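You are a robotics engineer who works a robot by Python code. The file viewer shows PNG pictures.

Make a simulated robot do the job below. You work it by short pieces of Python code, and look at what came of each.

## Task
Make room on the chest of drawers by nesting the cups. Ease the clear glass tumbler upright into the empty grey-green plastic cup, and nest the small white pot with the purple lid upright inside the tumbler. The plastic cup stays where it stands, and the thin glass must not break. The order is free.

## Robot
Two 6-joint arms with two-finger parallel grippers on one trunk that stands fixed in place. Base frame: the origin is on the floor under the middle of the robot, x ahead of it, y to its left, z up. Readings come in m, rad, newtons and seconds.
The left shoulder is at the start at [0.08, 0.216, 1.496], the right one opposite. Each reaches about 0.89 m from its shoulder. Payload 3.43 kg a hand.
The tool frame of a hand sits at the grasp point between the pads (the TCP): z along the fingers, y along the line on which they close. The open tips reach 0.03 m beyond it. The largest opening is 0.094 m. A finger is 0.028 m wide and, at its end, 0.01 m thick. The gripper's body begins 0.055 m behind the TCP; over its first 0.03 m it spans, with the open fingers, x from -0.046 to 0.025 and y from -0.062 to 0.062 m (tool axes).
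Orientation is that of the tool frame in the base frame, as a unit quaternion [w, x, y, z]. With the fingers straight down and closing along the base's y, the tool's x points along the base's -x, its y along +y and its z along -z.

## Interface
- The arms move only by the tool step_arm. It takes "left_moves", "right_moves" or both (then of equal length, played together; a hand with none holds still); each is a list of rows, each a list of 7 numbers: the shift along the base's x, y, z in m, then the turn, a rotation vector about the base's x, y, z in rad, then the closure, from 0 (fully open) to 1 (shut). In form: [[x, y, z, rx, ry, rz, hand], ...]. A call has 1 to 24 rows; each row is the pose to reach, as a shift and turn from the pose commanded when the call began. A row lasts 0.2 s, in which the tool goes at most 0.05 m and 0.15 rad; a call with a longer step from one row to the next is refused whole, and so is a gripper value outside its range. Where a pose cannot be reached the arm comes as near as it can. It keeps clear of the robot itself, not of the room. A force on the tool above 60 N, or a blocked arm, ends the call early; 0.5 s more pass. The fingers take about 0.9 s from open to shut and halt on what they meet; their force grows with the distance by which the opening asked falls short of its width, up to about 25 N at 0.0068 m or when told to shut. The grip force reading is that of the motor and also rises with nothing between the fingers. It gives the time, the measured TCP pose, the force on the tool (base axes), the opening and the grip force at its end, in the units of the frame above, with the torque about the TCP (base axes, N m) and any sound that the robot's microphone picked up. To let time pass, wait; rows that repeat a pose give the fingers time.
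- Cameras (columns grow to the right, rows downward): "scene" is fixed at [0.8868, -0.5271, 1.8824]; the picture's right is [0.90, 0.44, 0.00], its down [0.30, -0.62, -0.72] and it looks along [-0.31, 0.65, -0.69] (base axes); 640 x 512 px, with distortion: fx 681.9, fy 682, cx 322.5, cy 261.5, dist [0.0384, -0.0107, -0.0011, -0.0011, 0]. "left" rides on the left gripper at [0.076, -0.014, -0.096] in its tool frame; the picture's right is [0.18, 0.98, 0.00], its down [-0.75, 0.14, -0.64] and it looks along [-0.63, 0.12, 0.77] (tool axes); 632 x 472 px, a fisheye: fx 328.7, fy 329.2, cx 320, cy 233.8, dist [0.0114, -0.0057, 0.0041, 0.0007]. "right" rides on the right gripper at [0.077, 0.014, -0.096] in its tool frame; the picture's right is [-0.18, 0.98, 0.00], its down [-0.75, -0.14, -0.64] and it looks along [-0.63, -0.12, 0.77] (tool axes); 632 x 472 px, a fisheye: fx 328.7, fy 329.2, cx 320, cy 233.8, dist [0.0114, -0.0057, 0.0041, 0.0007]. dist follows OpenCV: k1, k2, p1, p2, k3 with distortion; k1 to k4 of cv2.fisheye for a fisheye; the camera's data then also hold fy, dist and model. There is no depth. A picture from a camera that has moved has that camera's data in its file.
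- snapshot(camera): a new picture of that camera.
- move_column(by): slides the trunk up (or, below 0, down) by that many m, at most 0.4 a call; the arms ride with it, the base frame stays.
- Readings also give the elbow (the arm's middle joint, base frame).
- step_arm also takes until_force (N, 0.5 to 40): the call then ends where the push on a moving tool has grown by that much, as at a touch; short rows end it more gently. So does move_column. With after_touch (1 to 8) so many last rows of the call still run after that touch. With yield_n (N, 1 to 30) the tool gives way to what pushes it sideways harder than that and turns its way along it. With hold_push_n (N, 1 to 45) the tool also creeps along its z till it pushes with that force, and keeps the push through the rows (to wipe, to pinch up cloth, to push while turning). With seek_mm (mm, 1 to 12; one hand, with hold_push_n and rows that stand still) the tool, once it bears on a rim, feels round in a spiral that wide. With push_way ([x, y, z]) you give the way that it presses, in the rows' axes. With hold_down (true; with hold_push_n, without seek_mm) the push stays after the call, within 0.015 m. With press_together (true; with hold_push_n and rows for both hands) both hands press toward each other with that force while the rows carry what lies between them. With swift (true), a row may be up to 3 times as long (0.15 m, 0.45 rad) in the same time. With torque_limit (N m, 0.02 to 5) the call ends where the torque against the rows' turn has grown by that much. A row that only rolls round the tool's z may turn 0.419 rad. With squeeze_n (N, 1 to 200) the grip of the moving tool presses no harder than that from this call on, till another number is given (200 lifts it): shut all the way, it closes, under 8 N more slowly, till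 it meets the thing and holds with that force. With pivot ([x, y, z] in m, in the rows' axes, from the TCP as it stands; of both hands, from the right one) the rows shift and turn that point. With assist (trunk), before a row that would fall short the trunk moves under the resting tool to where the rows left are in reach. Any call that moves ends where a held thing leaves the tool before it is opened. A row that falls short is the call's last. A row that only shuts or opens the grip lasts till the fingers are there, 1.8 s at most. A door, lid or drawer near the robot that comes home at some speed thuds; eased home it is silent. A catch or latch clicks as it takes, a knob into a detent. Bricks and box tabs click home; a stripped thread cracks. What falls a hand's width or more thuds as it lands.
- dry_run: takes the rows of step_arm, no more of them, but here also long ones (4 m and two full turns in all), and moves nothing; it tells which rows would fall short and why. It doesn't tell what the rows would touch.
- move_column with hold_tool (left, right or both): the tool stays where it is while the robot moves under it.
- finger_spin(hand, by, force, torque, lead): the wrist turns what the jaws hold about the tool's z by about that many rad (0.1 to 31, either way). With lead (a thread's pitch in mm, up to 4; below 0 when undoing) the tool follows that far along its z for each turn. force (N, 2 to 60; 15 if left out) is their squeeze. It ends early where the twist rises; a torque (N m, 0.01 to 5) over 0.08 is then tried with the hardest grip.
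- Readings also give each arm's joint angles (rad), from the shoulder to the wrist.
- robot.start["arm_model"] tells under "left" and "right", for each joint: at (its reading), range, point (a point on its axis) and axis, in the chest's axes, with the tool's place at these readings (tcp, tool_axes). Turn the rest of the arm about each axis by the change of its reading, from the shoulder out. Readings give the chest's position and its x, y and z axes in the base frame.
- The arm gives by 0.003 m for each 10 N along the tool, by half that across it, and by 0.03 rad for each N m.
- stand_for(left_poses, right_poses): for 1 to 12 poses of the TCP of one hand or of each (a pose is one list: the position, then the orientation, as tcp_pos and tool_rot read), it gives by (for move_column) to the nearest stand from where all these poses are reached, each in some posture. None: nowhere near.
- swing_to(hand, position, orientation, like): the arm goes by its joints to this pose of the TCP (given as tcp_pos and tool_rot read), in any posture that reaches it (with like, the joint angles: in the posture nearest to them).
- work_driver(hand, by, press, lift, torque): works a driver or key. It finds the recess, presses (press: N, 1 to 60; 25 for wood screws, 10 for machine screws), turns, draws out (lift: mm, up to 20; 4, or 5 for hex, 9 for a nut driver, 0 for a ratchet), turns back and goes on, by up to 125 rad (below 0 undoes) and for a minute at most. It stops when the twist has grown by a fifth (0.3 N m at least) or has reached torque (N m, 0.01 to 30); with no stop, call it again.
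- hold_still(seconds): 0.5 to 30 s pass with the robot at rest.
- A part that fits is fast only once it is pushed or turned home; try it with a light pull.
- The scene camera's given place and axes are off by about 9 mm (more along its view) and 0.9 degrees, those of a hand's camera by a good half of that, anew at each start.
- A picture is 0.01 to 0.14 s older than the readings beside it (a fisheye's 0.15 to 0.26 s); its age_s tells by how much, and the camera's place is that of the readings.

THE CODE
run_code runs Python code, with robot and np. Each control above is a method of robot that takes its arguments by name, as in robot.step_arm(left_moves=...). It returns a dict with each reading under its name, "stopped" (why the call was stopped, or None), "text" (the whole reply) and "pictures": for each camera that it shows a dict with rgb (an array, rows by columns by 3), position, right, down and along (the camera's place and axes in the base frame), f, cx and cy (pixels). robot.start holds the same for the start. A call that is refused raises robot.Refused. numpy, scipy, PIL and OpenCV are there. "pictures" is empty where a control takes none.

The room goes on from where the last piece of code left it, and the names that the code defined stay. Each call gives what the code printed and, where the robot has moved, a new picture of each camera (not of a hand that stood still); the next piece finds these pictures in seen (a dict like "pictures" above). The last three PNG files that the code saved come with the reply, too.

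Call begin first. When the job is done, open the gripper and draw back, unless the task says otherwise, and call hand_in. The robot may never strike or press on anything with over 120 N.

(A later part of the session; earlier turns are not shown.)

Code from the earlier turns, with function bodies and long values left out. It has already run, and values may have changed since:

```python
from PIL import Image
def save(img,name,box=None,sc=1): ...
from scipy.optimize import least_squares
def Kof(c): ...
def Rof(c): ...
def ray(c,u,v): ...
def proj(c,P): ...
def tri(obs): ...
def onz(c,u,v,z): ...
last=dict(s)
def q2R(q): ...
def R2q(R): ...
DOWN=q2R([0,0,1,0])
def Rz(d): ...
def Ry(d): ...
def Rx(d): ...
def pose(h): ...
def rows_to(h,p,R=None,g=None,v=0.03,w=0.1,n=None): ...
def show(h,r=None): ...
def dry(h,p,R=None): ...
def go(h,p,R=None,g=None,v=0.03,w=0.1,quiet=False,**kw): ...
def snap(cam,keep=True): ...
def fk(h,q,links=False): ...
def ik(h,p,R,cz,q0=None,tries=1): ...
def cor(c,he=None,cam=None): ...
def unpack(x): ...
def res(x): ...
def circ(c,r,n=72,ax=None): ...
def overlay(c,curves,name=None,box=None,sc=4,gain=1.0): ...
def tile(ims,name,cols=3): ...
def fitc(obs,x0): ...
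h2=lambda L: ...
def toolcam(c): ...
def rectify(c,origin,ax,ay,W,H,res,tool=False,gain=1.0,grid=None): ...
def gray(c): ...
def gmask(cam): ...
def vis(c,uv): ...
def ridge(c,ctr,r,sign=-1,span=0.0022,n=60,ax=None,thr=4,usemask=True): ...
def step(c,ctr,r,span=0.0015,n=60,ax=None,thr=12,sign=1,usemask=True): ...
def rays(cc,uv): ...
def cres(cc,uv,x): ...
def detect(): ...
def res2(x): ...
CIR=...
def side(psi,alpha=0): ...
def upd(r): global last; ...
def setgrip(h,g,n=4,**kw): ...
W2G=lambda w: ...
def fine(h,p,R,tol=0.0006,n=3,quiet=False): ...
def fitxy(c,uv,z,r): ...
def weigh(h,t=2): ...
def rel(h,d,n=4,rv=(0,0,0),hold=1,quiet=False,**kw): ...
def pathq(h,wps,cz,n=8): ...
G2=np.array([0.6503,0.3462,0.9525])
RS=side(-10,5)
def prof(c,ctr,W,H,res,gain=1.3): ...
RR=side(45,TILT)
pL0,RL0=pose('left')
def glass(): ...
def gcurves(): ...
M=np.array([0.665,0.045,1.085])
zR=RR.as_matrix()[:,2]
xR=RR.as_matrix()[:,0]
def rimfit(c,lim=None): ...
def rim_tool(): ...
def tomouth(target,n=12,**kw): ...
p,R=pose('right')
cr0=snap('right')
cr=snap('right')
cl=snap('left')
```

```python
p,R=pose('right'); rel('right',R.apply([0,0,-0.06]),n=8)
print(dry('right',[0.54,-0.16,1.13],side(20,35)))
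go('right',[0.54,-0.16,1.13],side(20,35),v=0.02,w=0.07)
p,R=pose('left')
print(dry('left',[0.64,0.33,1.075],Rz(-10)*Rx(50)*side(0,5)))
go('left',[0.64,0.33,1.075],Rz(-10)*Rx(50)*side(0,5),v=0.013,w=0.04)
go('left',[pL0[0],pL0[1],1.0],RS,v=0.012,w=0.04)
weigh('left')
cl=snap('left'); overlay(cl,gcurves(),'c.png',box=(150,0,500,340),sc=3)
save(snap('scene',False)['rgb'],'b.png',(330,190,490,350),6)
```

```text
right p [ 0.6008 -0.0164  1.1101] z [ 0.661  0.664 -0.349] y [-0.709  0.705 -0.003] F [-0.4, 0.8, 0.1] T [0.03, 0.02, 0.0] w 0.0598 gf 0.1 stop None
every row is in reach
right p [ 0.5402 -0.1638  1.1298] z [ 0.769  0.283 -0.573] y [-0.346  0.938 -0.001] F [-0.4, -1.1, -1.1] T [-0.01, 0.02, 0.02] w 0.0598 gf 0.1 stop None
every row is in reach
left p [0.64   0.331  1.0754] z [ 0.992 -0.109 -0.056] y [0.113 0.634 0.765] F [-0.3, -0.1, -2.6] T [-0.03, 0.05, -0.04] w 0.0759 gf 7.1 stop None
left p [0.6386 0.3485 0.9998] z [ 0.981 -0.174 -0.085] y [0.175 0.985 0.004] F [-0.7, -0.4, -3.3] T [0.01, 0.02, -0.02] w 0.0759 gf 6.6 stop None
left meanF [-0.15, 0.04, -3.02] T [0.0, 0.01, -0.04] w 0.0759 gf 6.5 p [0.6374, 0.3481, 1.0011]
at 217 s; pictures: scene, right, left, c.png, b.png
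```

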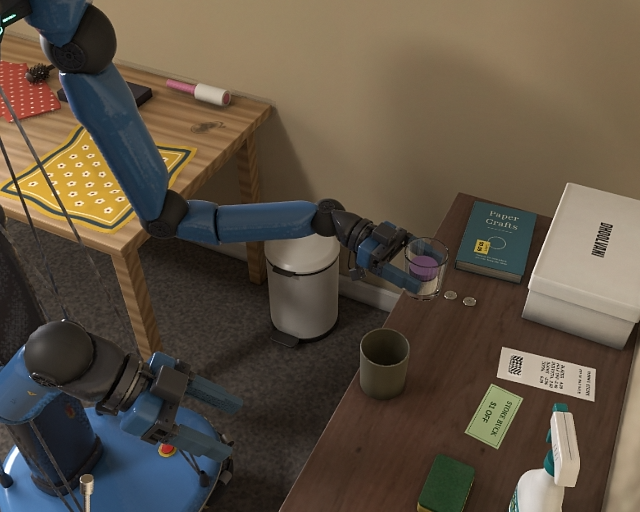

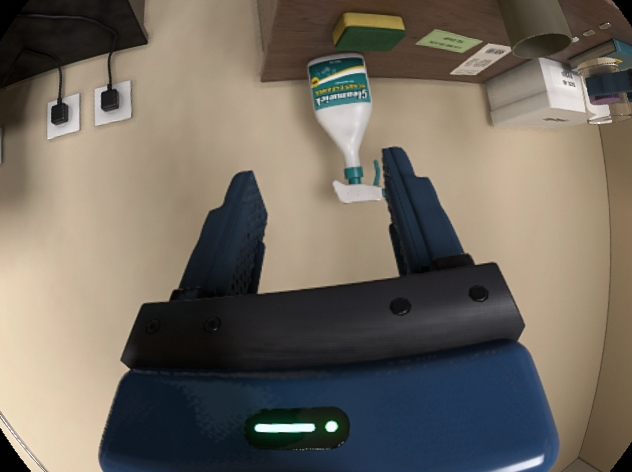

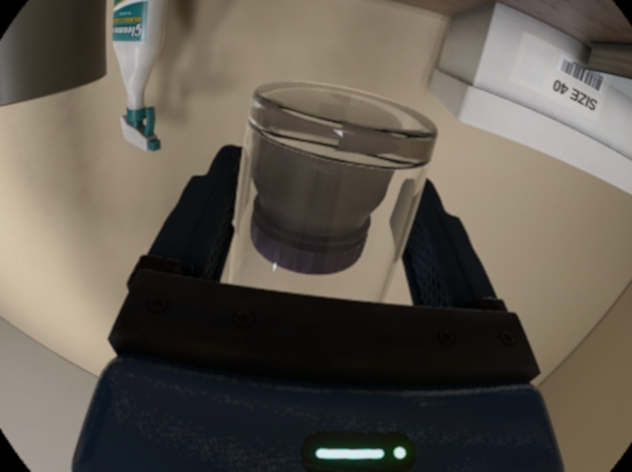

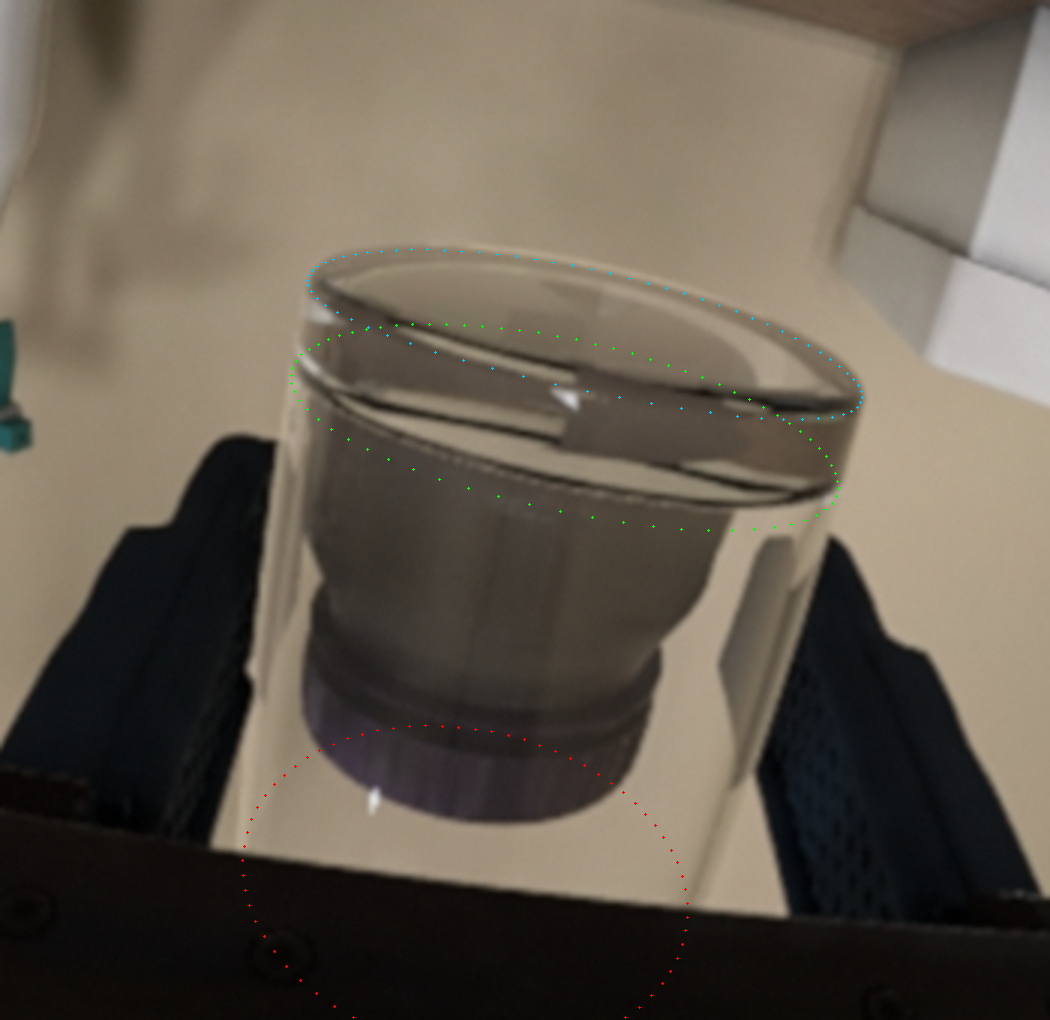

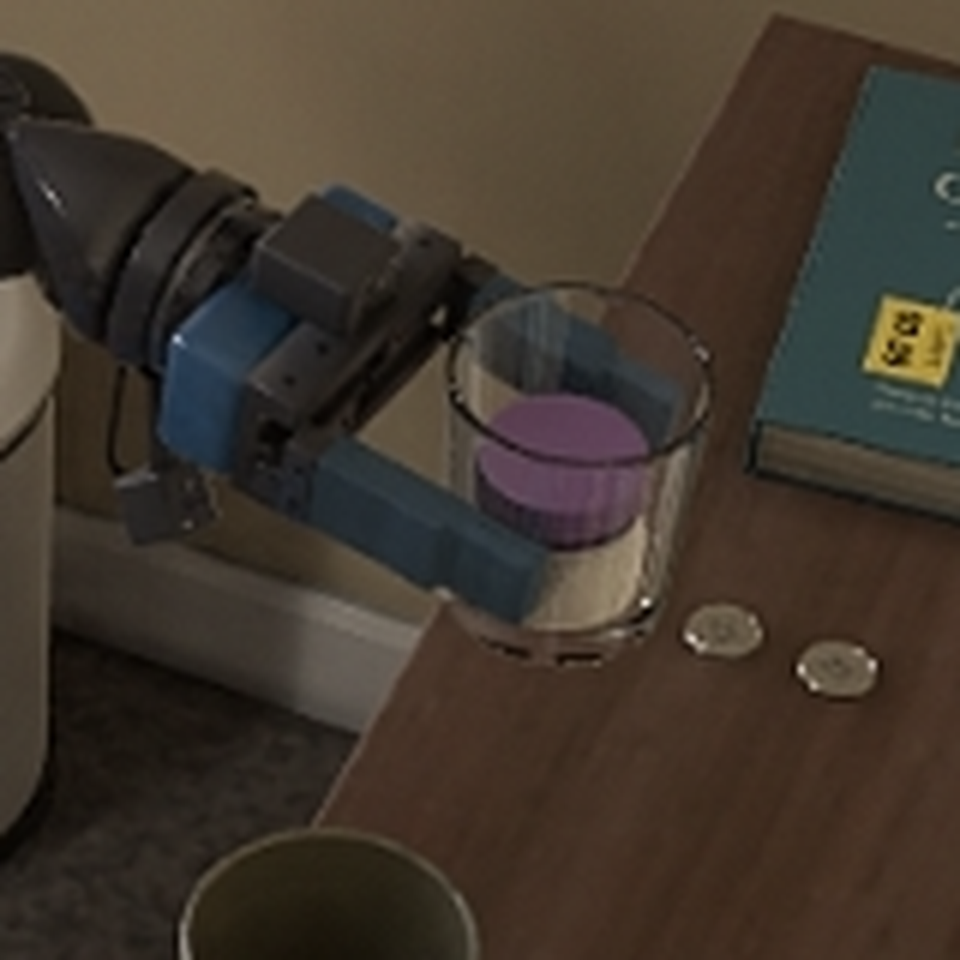

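```python
go('left',pL0+[0,0,0.007],RS,v=0.008)
rel('left',[0,0,-0.011],n=22,hold=0,until_force=2.0); r=weigh('left')
if r['left_mean force'][2]>-1.0:
    setgrip('left',0,n=6); weigh('left',1)
    p,R=pose('left'); rel('left',R.apply([0,0,-0.11]),n=14)
    cl=snap('left'); overlay(cl,[circ(G2,0.0388)],'c.png',box=(150,0,500,340),sc=3)
```

```text
left p [0.6369 0.3493 0.9117] z [ 0.982 -0.166 -0.094] y [0.166 0.986 0.001] F [-0.6, 0.1, -2.3] T [-0.04, 0.04, 0.01] w 0.0759 gf 7.1 stop None
   >> stopped in row 13 (left hand): the force on the tool changed by as much as was asked; the commanded pose now lies on the row's line, as far along as the tool got
left p [0.6374 0.3512 0.9063] z [ 0.982 -0.166 -0.091] y [0.166 0.986 0.001] F [0.3, -0.2, -2.0] T [-0.02, 0.04, -0.04] w 0.0759 gf 6.4 stop stopped in row 13 (left hand): the force on the tool changed by as much as was asked; the commanded pose now lies on the row's line, as far along as the tool got
left meanF [-0.17, 0.05, -1.82] T [-0.01, 0.0, 0.03] w 0.0759 gf 7.2 p [0.6374, 0.3512, 0.9062]
at 225 s; pictures: scene, left
```

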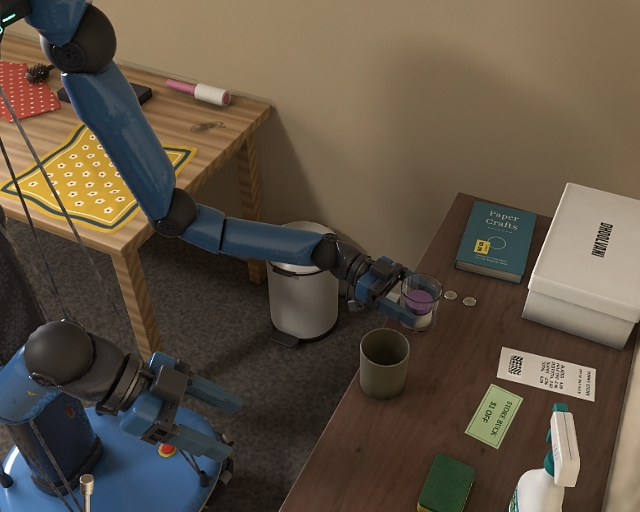

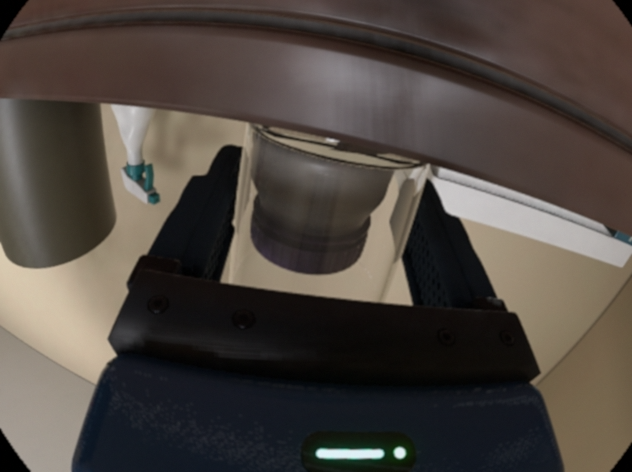

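```python
rel('left',[0,0,-0.002],n=8,hold=0,until_force=2.0); r=weigh('left')
if r['left_mean force'][2]>-1.0:
    setgrip('left',0,n=6); weigh('left',1)
    p,R=pose('left'); rel('left',R.apply([0,0,-0.11]),n=14)
    cl=snap('left'); overlay(cl,[circ(G2,0.0388)],'c.png',box=(150,0,500,340),sc=3)
```

```text
>> stopped in row 6 (left hand): the force on the tool changed by as much as was asked; the commanded pose now lies on the row's line, as far along as the tool got
left p [0.6379 0.3513 0.9062] z [ 0.981 -0.169 -0.092] y [0.169 0.986 0.001] F [-0.3, 0.1, -2.7] T [0.02, 0.01, 0.01] w 0.0759 gf 7.4 stop stopped in row 6 (left hand): the force on the tool changed by as much as was asked; the commanded pose now lies on the row's line, as far along as the tool got
left meanF [-0.03, -0.09, -2.4] T [0.02, 0.01, 0.01] w 0.0759 gf 7.6 p [0.6379, 0.3513, 0.9062]
at 229 s; pictures: scene
```

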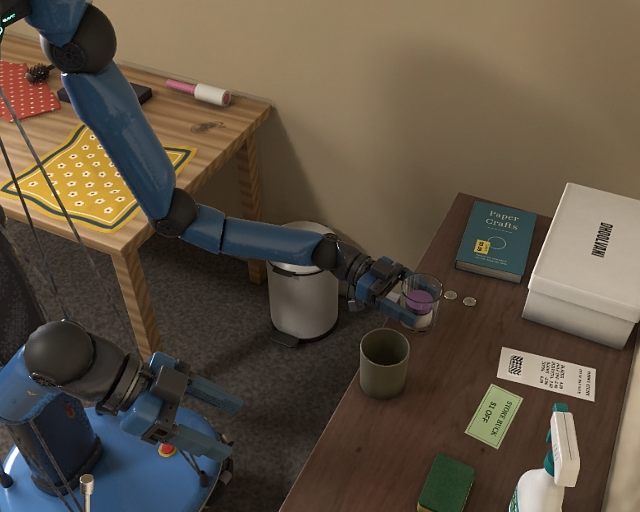

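```python
rel('left',[0,0,-0.0006],n=3); r=weigh('left')
if r['left_mean force'][2]>-2.6:
    setgrip('left',0,n=6); weigh('left',1)
    p,R=pose('left'); rel('left',R.apply([0,0,-0.11]),n=14)
    cl=snap('left'); overlay(cl,[circ(G2,0.0388)],'c.png',box=(150,0,500,340),sc=3)
```

```text
left p [0.6375 0.3513 0.906 ] z [ 0.982 -0.167 -0.091] y [0.168 0.986 0.002] F [0.5, 0.3, 0.5] T [0.05, 0.0, -0.01] w 0.0759 gf 7.4 stop None
left meanF [0.87, 0.92, 0.72] T [-0.02, 0.04, 0.02] w 0.0759 gf 7.4 p [0.6374, 0.3512, 0.906]
left cmd 0 nominal w 0.094 w 0.0942 gf 0.0 F [0.01, 0.0, -0.13] None
left meanF [0.05, 0.23, 0.13] T [-0.01, 0.0, 0.0] w 0.0942 gf 0.0 p [0.638, 0.3515, 0.9054]
left p [0.5284 0.3707 0.9164] z [ 0.981 -0.168 -0.094] y [0.169 0.986 0.001] F [0.5, 0.7, 0.6] T [0.02, -0.01, -0.01] w 0.0942 gf 0.1 stop None
at 240 s; pictures: scene, left, c.png
```

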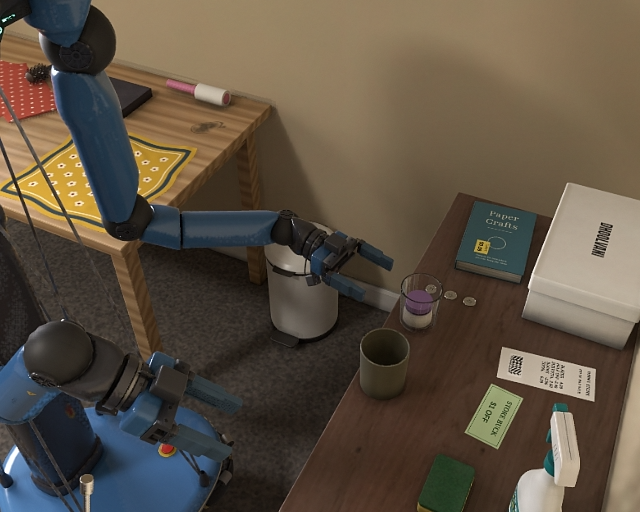

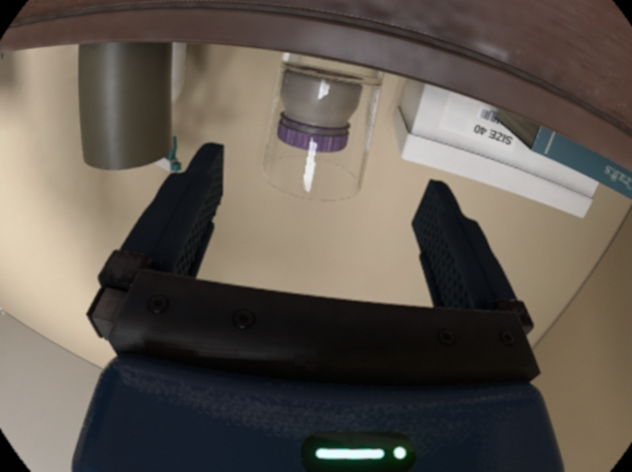

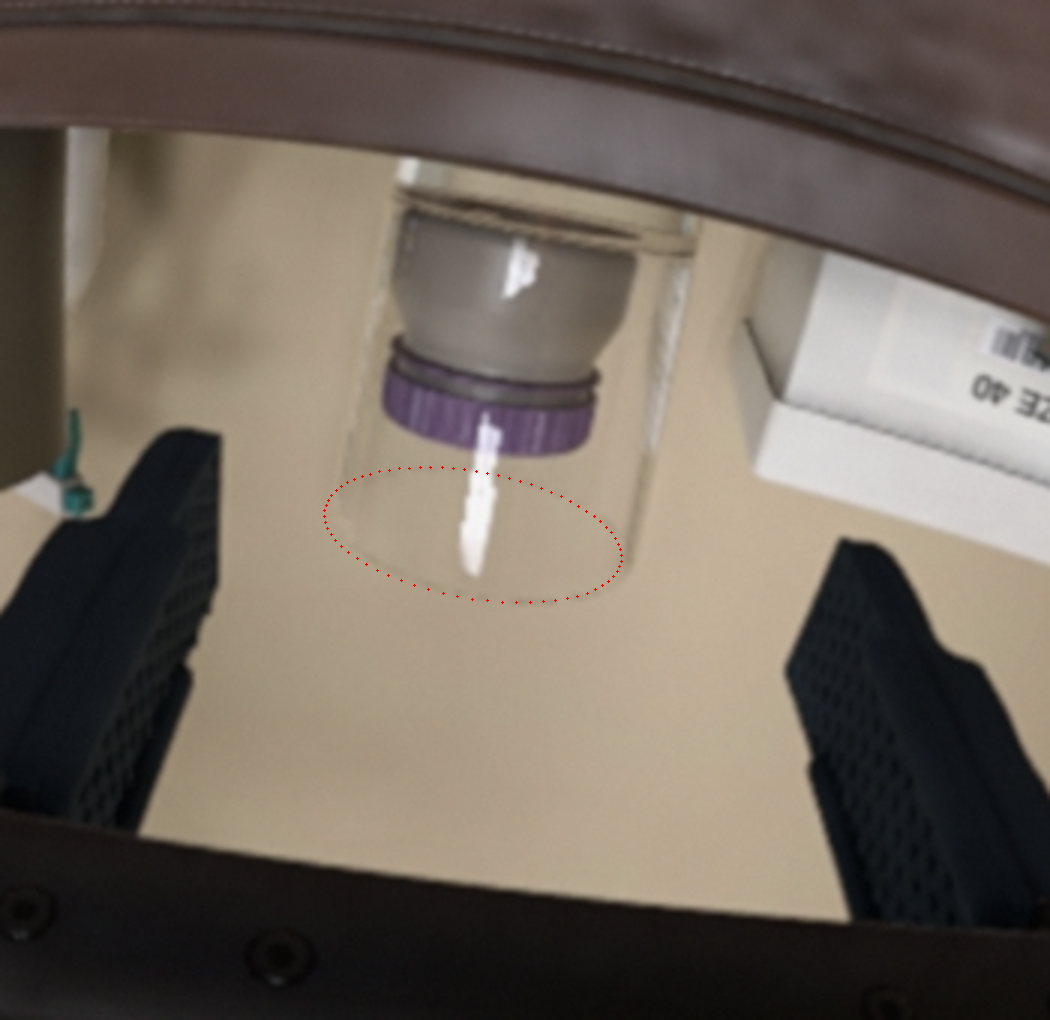

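```python
upd(robot.move_column(by=0.075)); print(last['chest position']); show('left'); show('right')
print(dry('left',[0.56,0.35,1.035],DOWN))
go('left',[0.56,0.35,1.035],DOWN,v=0.02,w=0.08,g=W2G(0.032),squeeze_n=20)
print(dry('right',[0.535,0.03,0.98],side(45,50)))
go('right',[0.535,0.03,0.98],side(45,50),v=0.025,g=0)
go('left',[0.64,0.345,1.03],DOWN,v=0.015)
c=snap('left'); uv=ridge(c,G2,0.0388,span=.005); f=fitxy(c,uv,0.9525,0.0388); print(len(uv),f)
overlay(c,[circ(np.r_[f[0][:2],0.9525],0.0388),circ(CIR['cupin'][:3],0.0401)],'a.png',box=(0,0,632,320),sc=2,gain=1.5);
```

```text
[0.0008, -0.0002, 1.4589]
left p [0.53   0.3711 0.9904] z [ 0.981 -0.167 -0.094] y [0.168 0.986 0.002] F [0.0, -0.6, 0.5] T [-0.01, -0.02, -0.01] w 0.0942 gf 0.0 stop None
right p [ 0.5407 -0.1632  1.2057] z [ 0.771  0.281 -0.572] y [-0.346  0.938 -0.005] F [-0.3, 0.2, 0.2] T [0.01, 0.02, 0.03] w 0.0598 gf 0.1 stop None
every row is in reach
left p [0.5585 0.349  1.0369] z [ 0.006  0.    -1.   ] y [-0.006  1.    -0.   ] F [-0.1, -0.2, -0.6] T [0.01, 0.01, 0.04] w 0.0317 gf 0.0 stop None
every row is in reach
right p [0.533  0.0316 0.977 ] z [ 0.456  0.456 -0.764] y [-0.706  0.709  0.002] F [-0.4, -0.4, 0.3] T [-0.04, 0.0, 0.03] w 0.0935 gf 0.1 stop None
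left p [0.6398 0.3457 1.0278] z [ 0.  0. -1.] y [-0.006  1.     0.   ] F [0.8, -0.3, -0.3] T [-0.01, 0.0, -0.01] w 0.0317 gf 0.0 stop None
43 (array([0.6515, 0.3484, 0.0383]), np.float64(1.599572350862348))
at 250 s; pictures: scene, right, left, a.png
```

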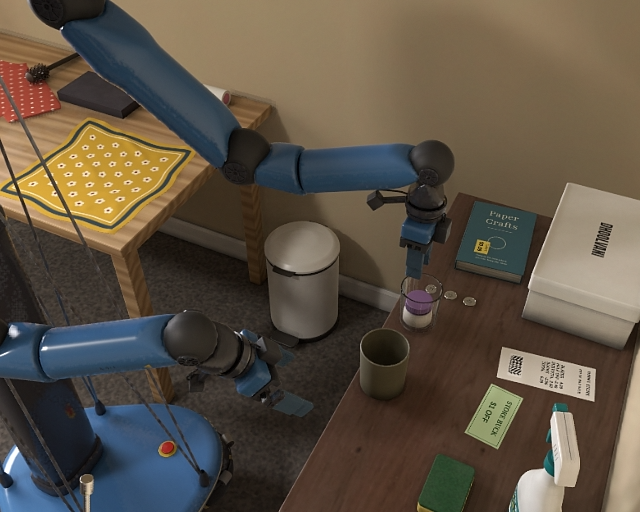

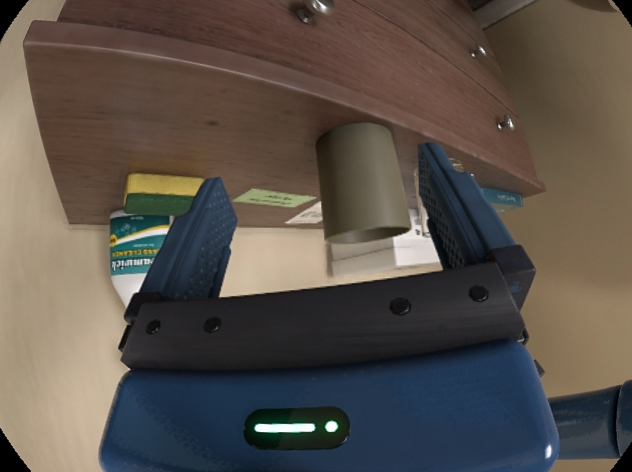

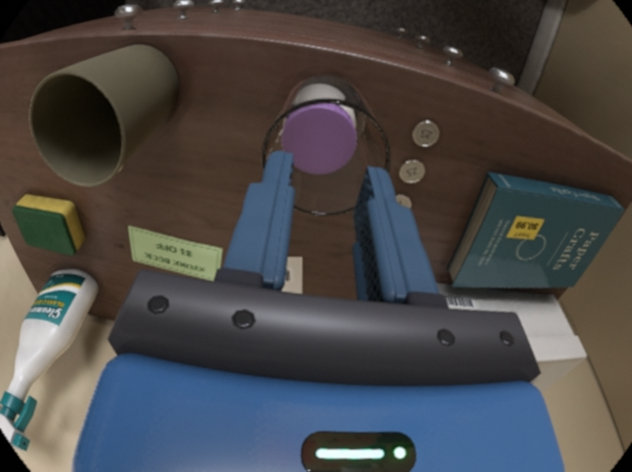

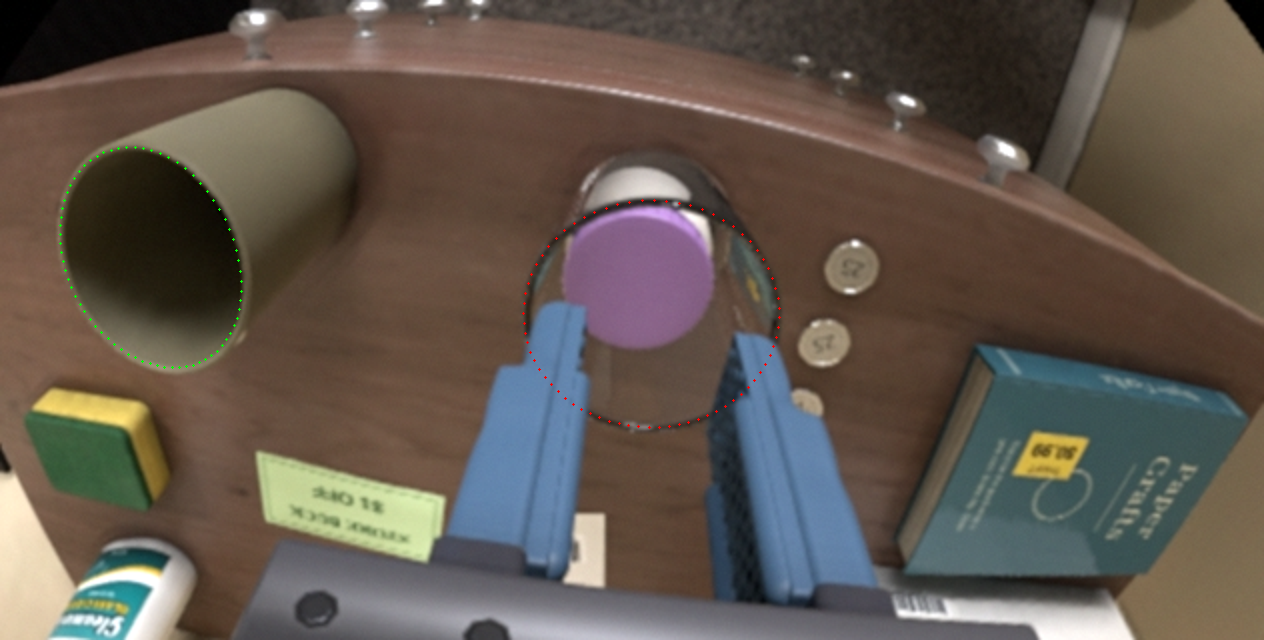

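```python
G3=np.array([0.6512,0.3482,0.9525]); pg=np.array([G3[0],G3[1],0.9635])
go('left',pg+[0,0,.035],DOWN,v=0.012); fine('left',pg+[0,0,.035],DOWN,n=2)
rel('left',pg-pose('left')[0],n=10,hold=0,until_force=3); fine('left',pg,DOWN,n=2)
setgrip('left',W2G(0.0425),n=6,squeeze_n=7)
setgrip('left',W2G(0.048),n=8)
weigh('left'); ca=snap('left')
rel('left',[0,0,0.006],n=6); weigh('left',4)
cb=snap('left')
tile([np.array(Image.fromarray(k['rgb']).crop((200,60,450,300)).resize((750,720),Image.BICUBIC)) for k in (ca,cb)],'a.png')
def rimrows(k):
    g=gray(k)[:,312:322].mean(1); 
    def cen(a,b):
        s=g[a:b]; w=np.clip((s.max()+s.min())/2-s,0,None); return round(float((np.arange(a,b)*w).sum()/w.sum()),2)
    return cen(112,130),cen(266,279)
print(rimrows(ca),rimrows(cb))
```

```text
left p [0.6518 0.3453 0.9994] z [-0.002 -0.004 -1.   ] y [ 0.006  1.    -0.004] F [-0.7, 0.0, 0.7] T [-0.03, -0.02, 0.01] w 0.0317 gf 0.0 stop None
left p [0.6514 0.3483 0.9994] z [-0.002 -0.002 -1.   ] y [-0.006  1.    -0.002] F [0.6, -0.2, -0.6] T [-0.04, 0.03, -0.05] w 0.0317 gf 0.0 stop None
left p [0.6499 0.3489 0.9626] z [-0.002 -0.002 -1.   ] y [-0.006  1.    -0.002] F [-0.3, 0.5, -0.1] T [0.01, 0.0, -0.02] w 0.0317 gf 0.2 stop None
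left p [0.6514 0.3503 0.9626] z [ 0.006 -0.002 -1.   ] y [-0.006  1.    -0.002] F [0.5, 0.0, 0.5] T [0.01, 0.01, -0.02] w 0.0317 gf 0.0 stop None
left cmd 0.5479 nominal w 0.0425 w 0.0428 gf 0.0 F [0.04, 0.27, 0.09] None
left cmd 0.4894 nominal w 0.048 w 0.046 gf 0.0 F [-0.06, -0.47, -0.36] None
left meanF [-0.16, -0.61, -0.39] T [0.01, -0.03, 0.03] w 0.046 gf 0.3 p [0.6519, 0.3485, 0.9619]
left p [0.6515 0.3489 0.9675] z [ 0.004 -0.002 -1.   ] y [-0.006  1.    -0.002] F [-0.1, 0.3, -3.4] T [-0.01, 0.01, 0.0] w 0.046 gf 0.2 stop None
left meanF [0.09, -0.1, -2.85] T [0.0, -0.02, -0.01] w 0.046 gf 0.1 p [0.6516, 0.3489, 0.9674]
(121.35, 272.5) (121.38, 272.55)
at 270 s; pictures: scene, left, a.png
```

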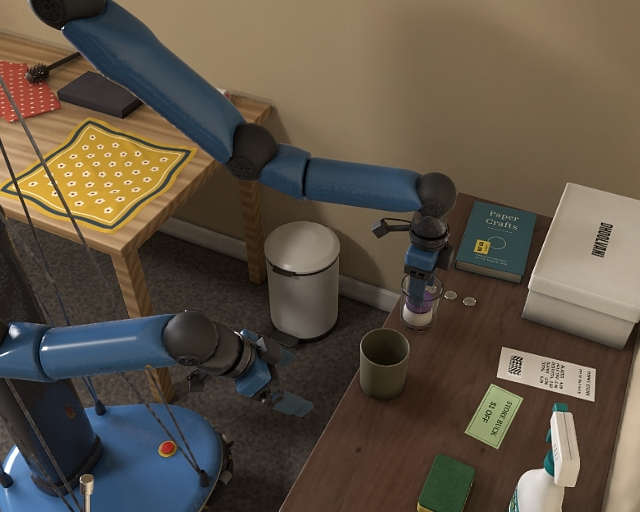

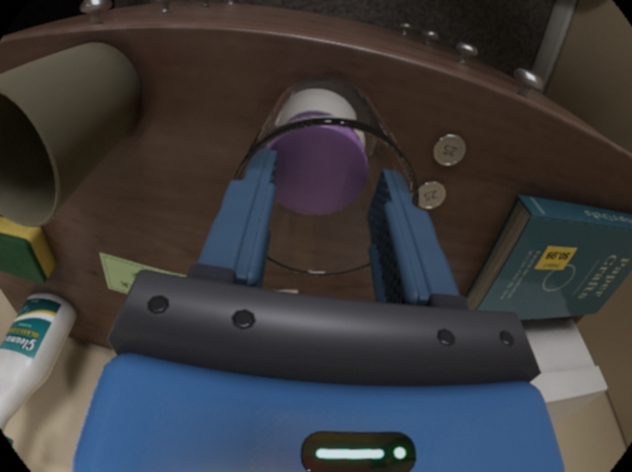

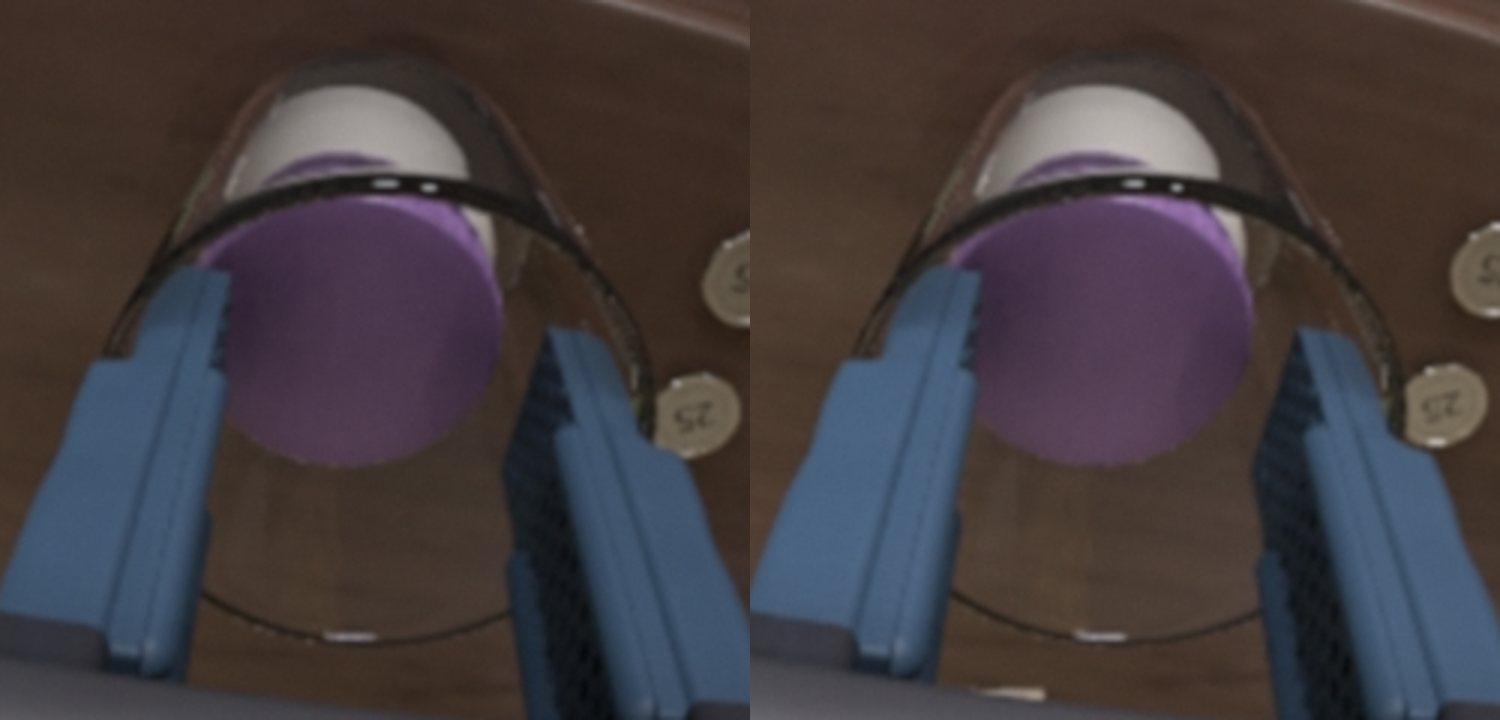

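```python
CU=np.array([0.6468,0.1795,0.961])
print(dry('left',[G3[0],G3[1],1.082],DOWN), dry('left',[CU[0],CU[1],1.082],DOWN))
go('left',[G3[0],G3[1],1.082],DOWN,v=0.006)
k=snap('left'); print(rimrows(k))
go('left',[CU[0],CU[1],1.080],DOWN,v=0.008); fine('left',np.array([CU[0],CU[1],1.080]),DOWN,n=2)
cl=snap('left'); print(rimrows(cl)); cr=snap('right')
def held():
    p,R=pose('left'); a=R.apply([0,0,1]); return [circ(p+0.0095*a,0.0383),circ(p+0.1035*a,0.0345)]
cupc=[circ(CU,0.0401),circ(CU,0.0425)]
overlay(cl,held()+cupc,'a.png',box=(200,30,450,300),sc=4,gain=1.5)
overlay(cr,held()+cupc,'b.png',box=(290,110,450,290),sc=6,gain=1.2)
save(snap('scene',False)['rgb'],'c.png',(320,240,460,410),6)
```

```text
every row is in reach every row is in reach
left p [0.6515 0.3468 1.0811] z [ 0.004 -0.002 -1.   ] y [ 0.004  1.    -0.002] F [-0.1, 0.2, -3.3] T [0.01, -0.02, 0.01] w 0.046 gf 0.0 stop None
(121.52, 272.76)
left p [0.6465 0.1821 1.0808] z [-0.004  0.004 -1.   ] y [0.004 1.    0.004] F [0.1, 0.4, -3.0] T [0.06, -0.03, 0.0] w 0.046 gf 0.0 stop None
left p [0.6458 0.179  1.0804] z [ 0.004 -0.002 -1.   ] y [ 0.004  1.    -0.002] F [0.0, -0.2, -3.4] T [-0.01, -0.04, -0.02] w 0.046 gf 0.1 stop None
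(121.6, 275.46)
at 282 s; pictures: scene, left, a.png, b.png, c.png
```

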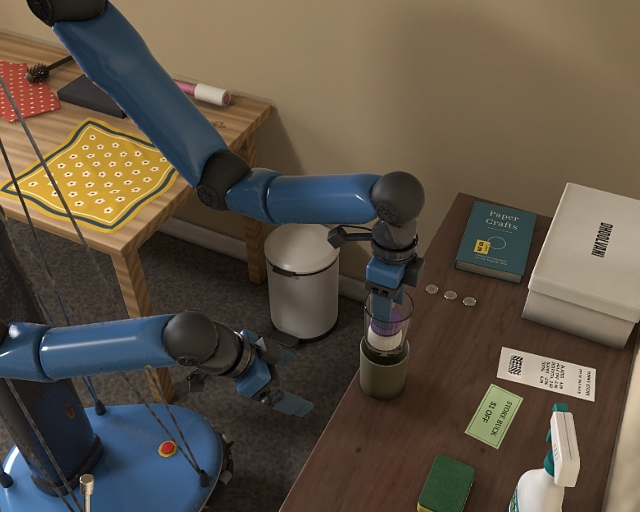

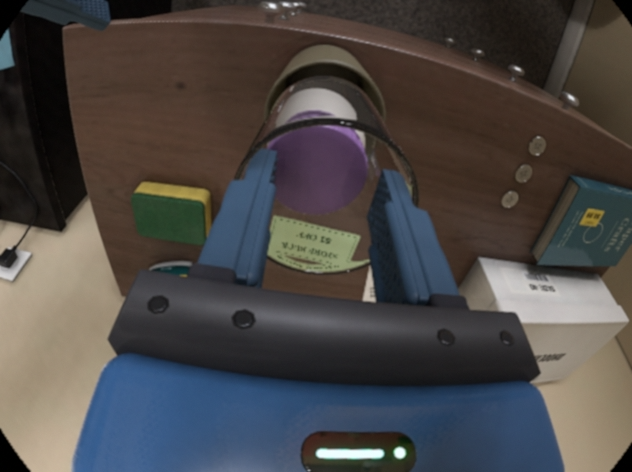

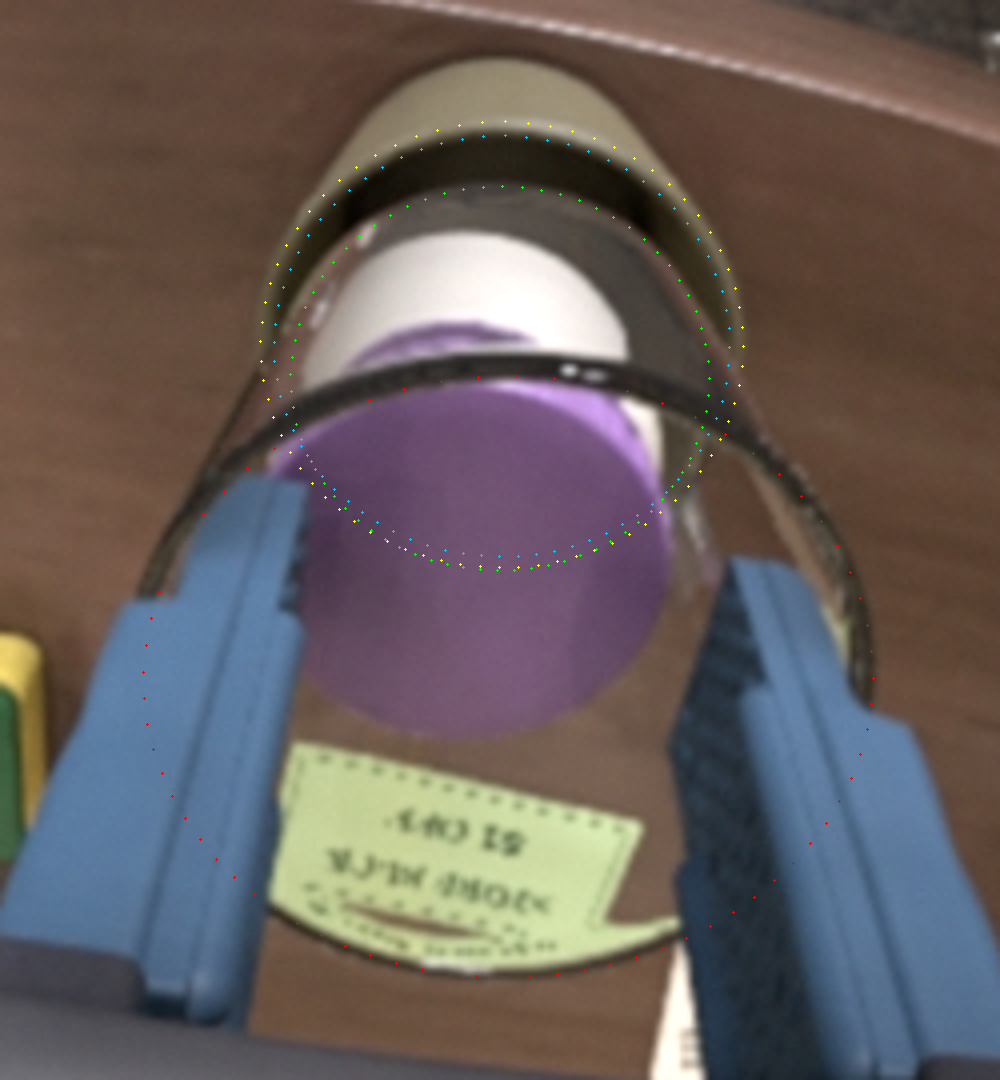

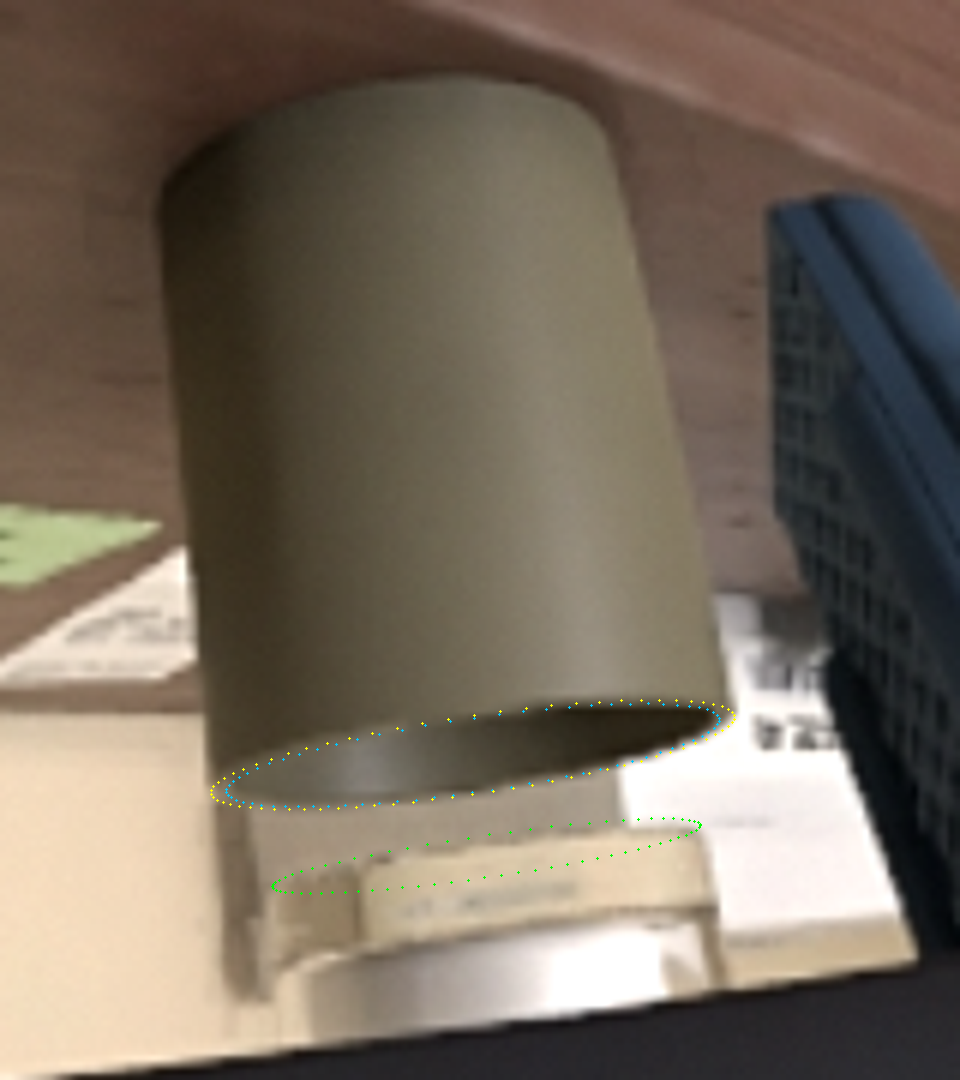

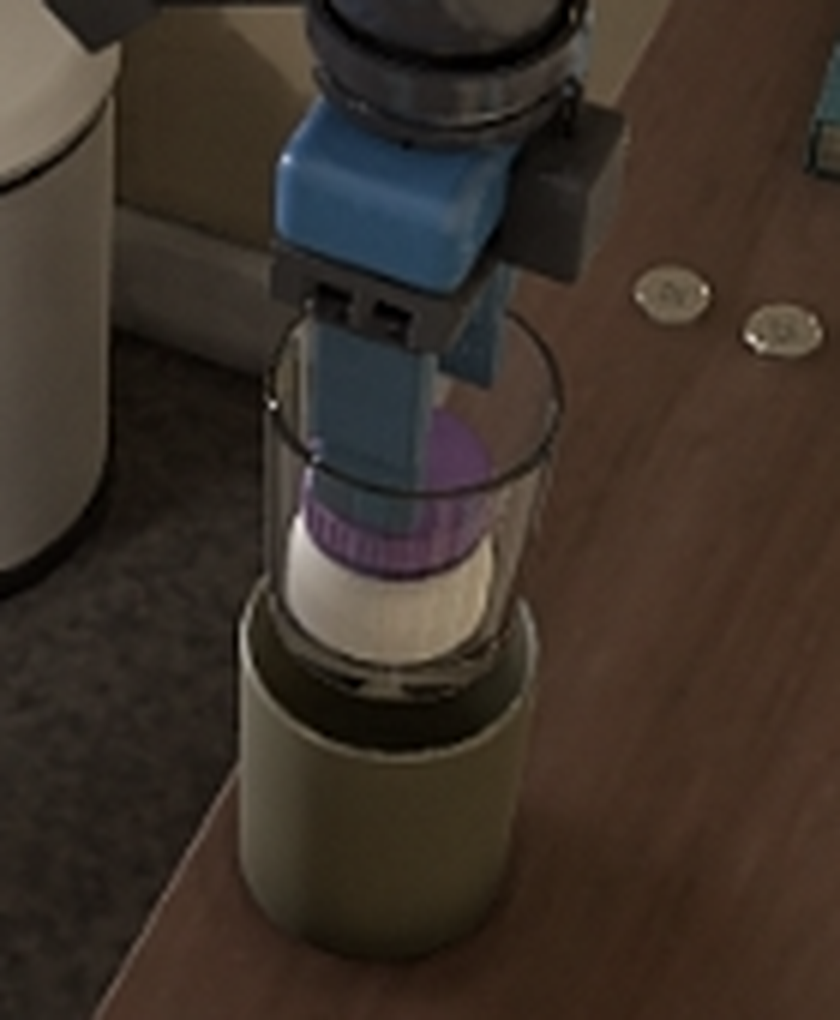

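```python
p,R=pose('left')
rel('left',np.array([CU[0],CU[1],1.015])-p,n=22,hold=0,until_force=2.2); weigh('left',1)
cl=snap('left'); print(rimrows(cl)); cr=snap('right')
overlay(cl,held()[:1]+cupc,'a.png',box=(200,30,450,300),sc=4,gain=1.5)
overlay(cr,cupc,'b.png',box=(290,110,450,290),sc=6,gain=1.2);
```

```text
left p [0.6474 0.1788 1.0161] z [ 0.004 -0.002 -1.   ] y [ 0.004  1.    -0.002] F [0.4, -0.7, -3.7] T [0.01, 0.0, -0.01] w 0.046 gf 0.0 stop None
left meanF [0.25, 0.09, -2.81] T [0.0, 0.03, 0.0] w 0.046 gf 0.0 p [0.6473, 0.1787, 1.0164]
(121.09, 269.38)
at 289 s; pictures: scene, left, a.png, b.png
```

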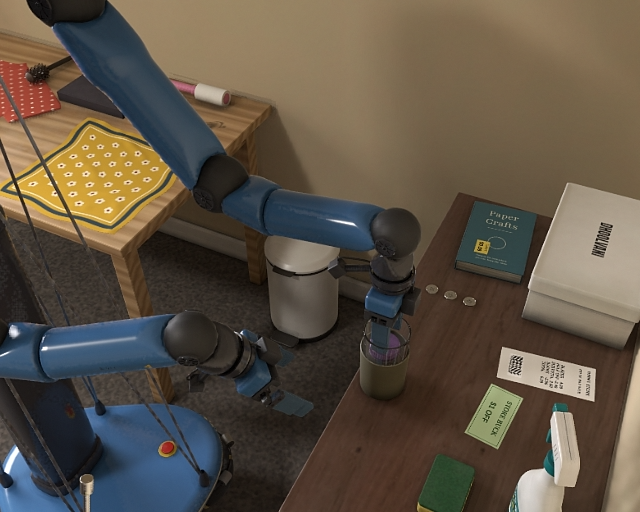

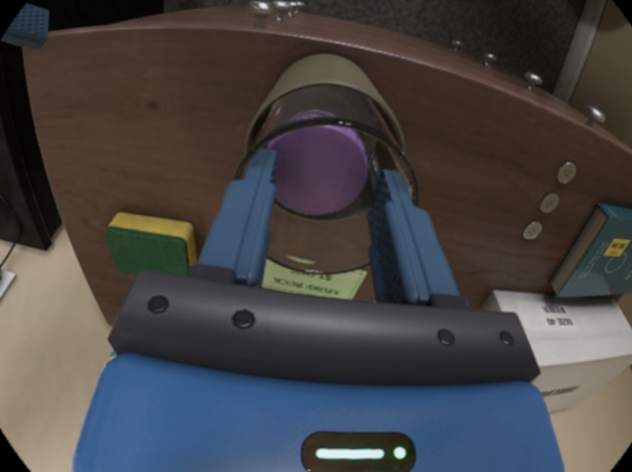

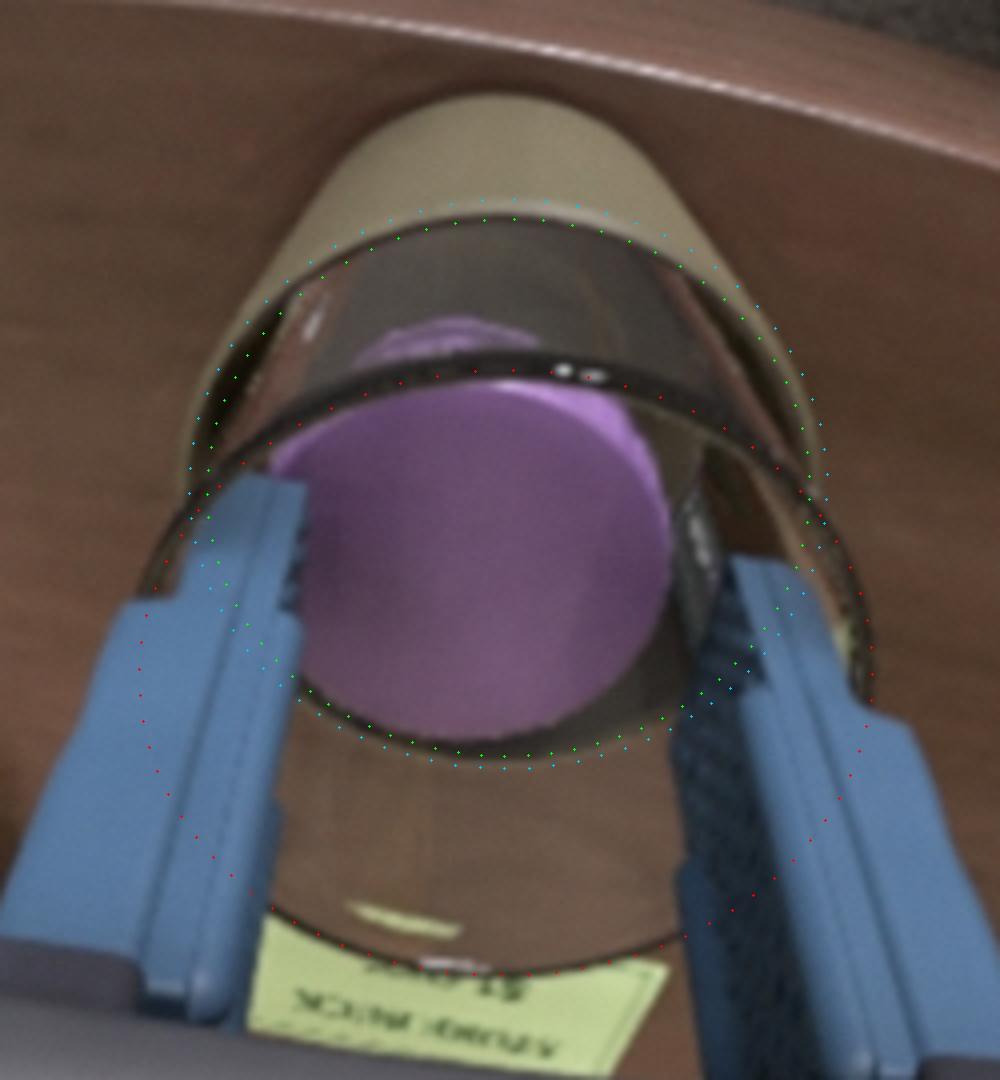

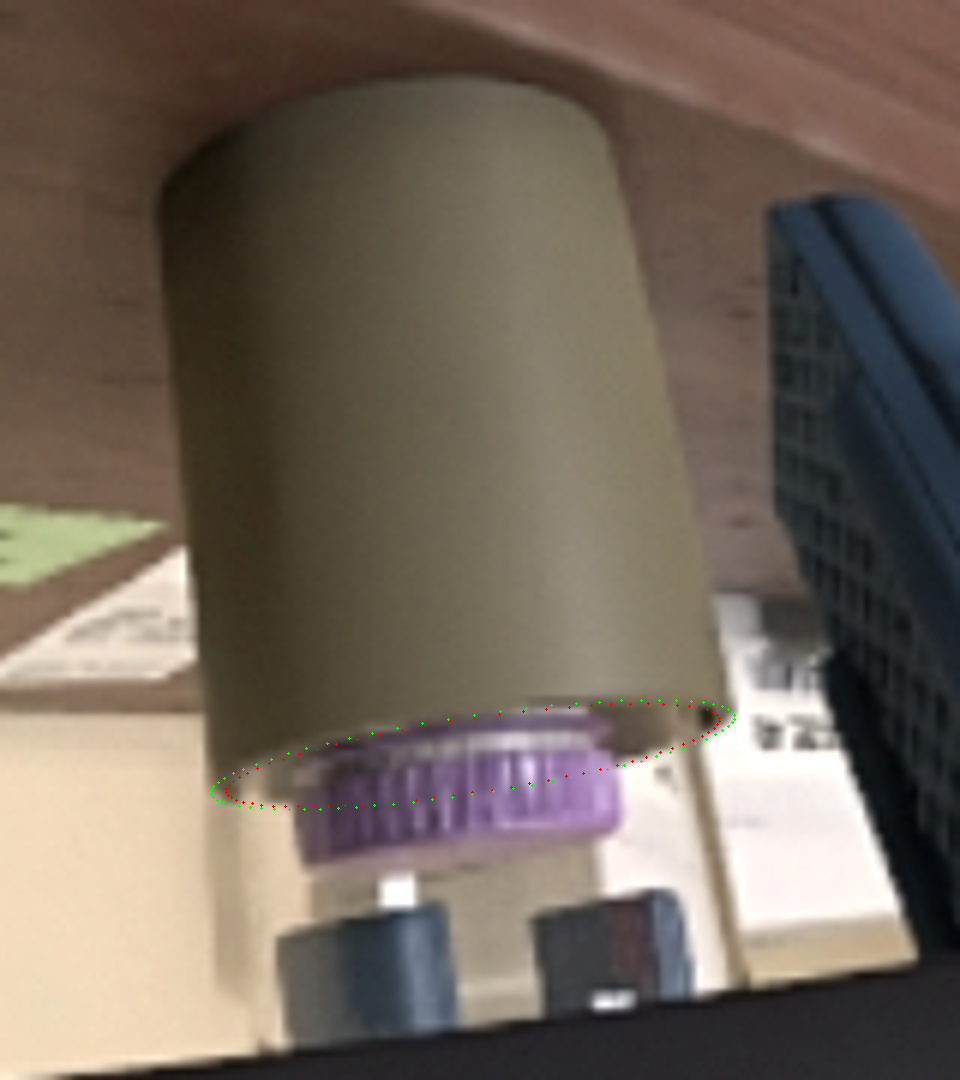

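```python
r=rel('left',[0,0,-0.040],n=24,hold=0,until_force=2.5); weigh('left',1)
if not r['stopped']:
    r=rel('left',[0,0,-0.014],n=24,hold=0,until_force=2.8); weigh('left',1.5)
cl=snap('left'); print(rimrows(cl)); cr=snap('right')
overlay(cl,held()[:1]+cupc,'a.png',box=(200,30,450,300),sc=4,gain=1.5)
overlay(cr,cupc,'b.png',box=(290,110,450,290),sc=6,gain=1.2);
```

```text
left p [0.6469 0.1807 0.9728] z [ 0.004 -0.002 -1.   ] y [ 0.004  1.    -0.002] F [0.3, -0.4, -2.7] T [0.0, -0.02, 0.02] w 0.0462 gf 0.1 stop None
left meanF [-0.09, 0.28, -3.04] T [-0.01, 0.03, -0.01] w 0.0462 gf 0.1 p [0.6469, 0.1806, 0.9727]
   >> stopped in row 11 (left hand): the force on the tool changed by as much as was asked; the commanded pose now lies on the row's line, as far along as the tool got
left p [0.6468 0.1792 0.9705] z [ 0.004 -0.    -1.   ] y [0.004 1.    0.   ] F [-0.4, 0.7, 1.3] T [0.05, -0.03, 0.01] w 0.0462 gf 0.1 stop stopped in row 11 (left hand): the force on the tool changed by as much as was asked; the commanded pose now lies on the row's line, as far along as the tool got
left meanF [-0.68, -0.23, 0.86] T [0.02, 0.0, 0.0] w 0.0462 gf 0.0 p [0.6468, 0.1792, 0.9704]
(124.54, 271.8)
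at 300 s; pictures: scene, left, a.png, b.png
```

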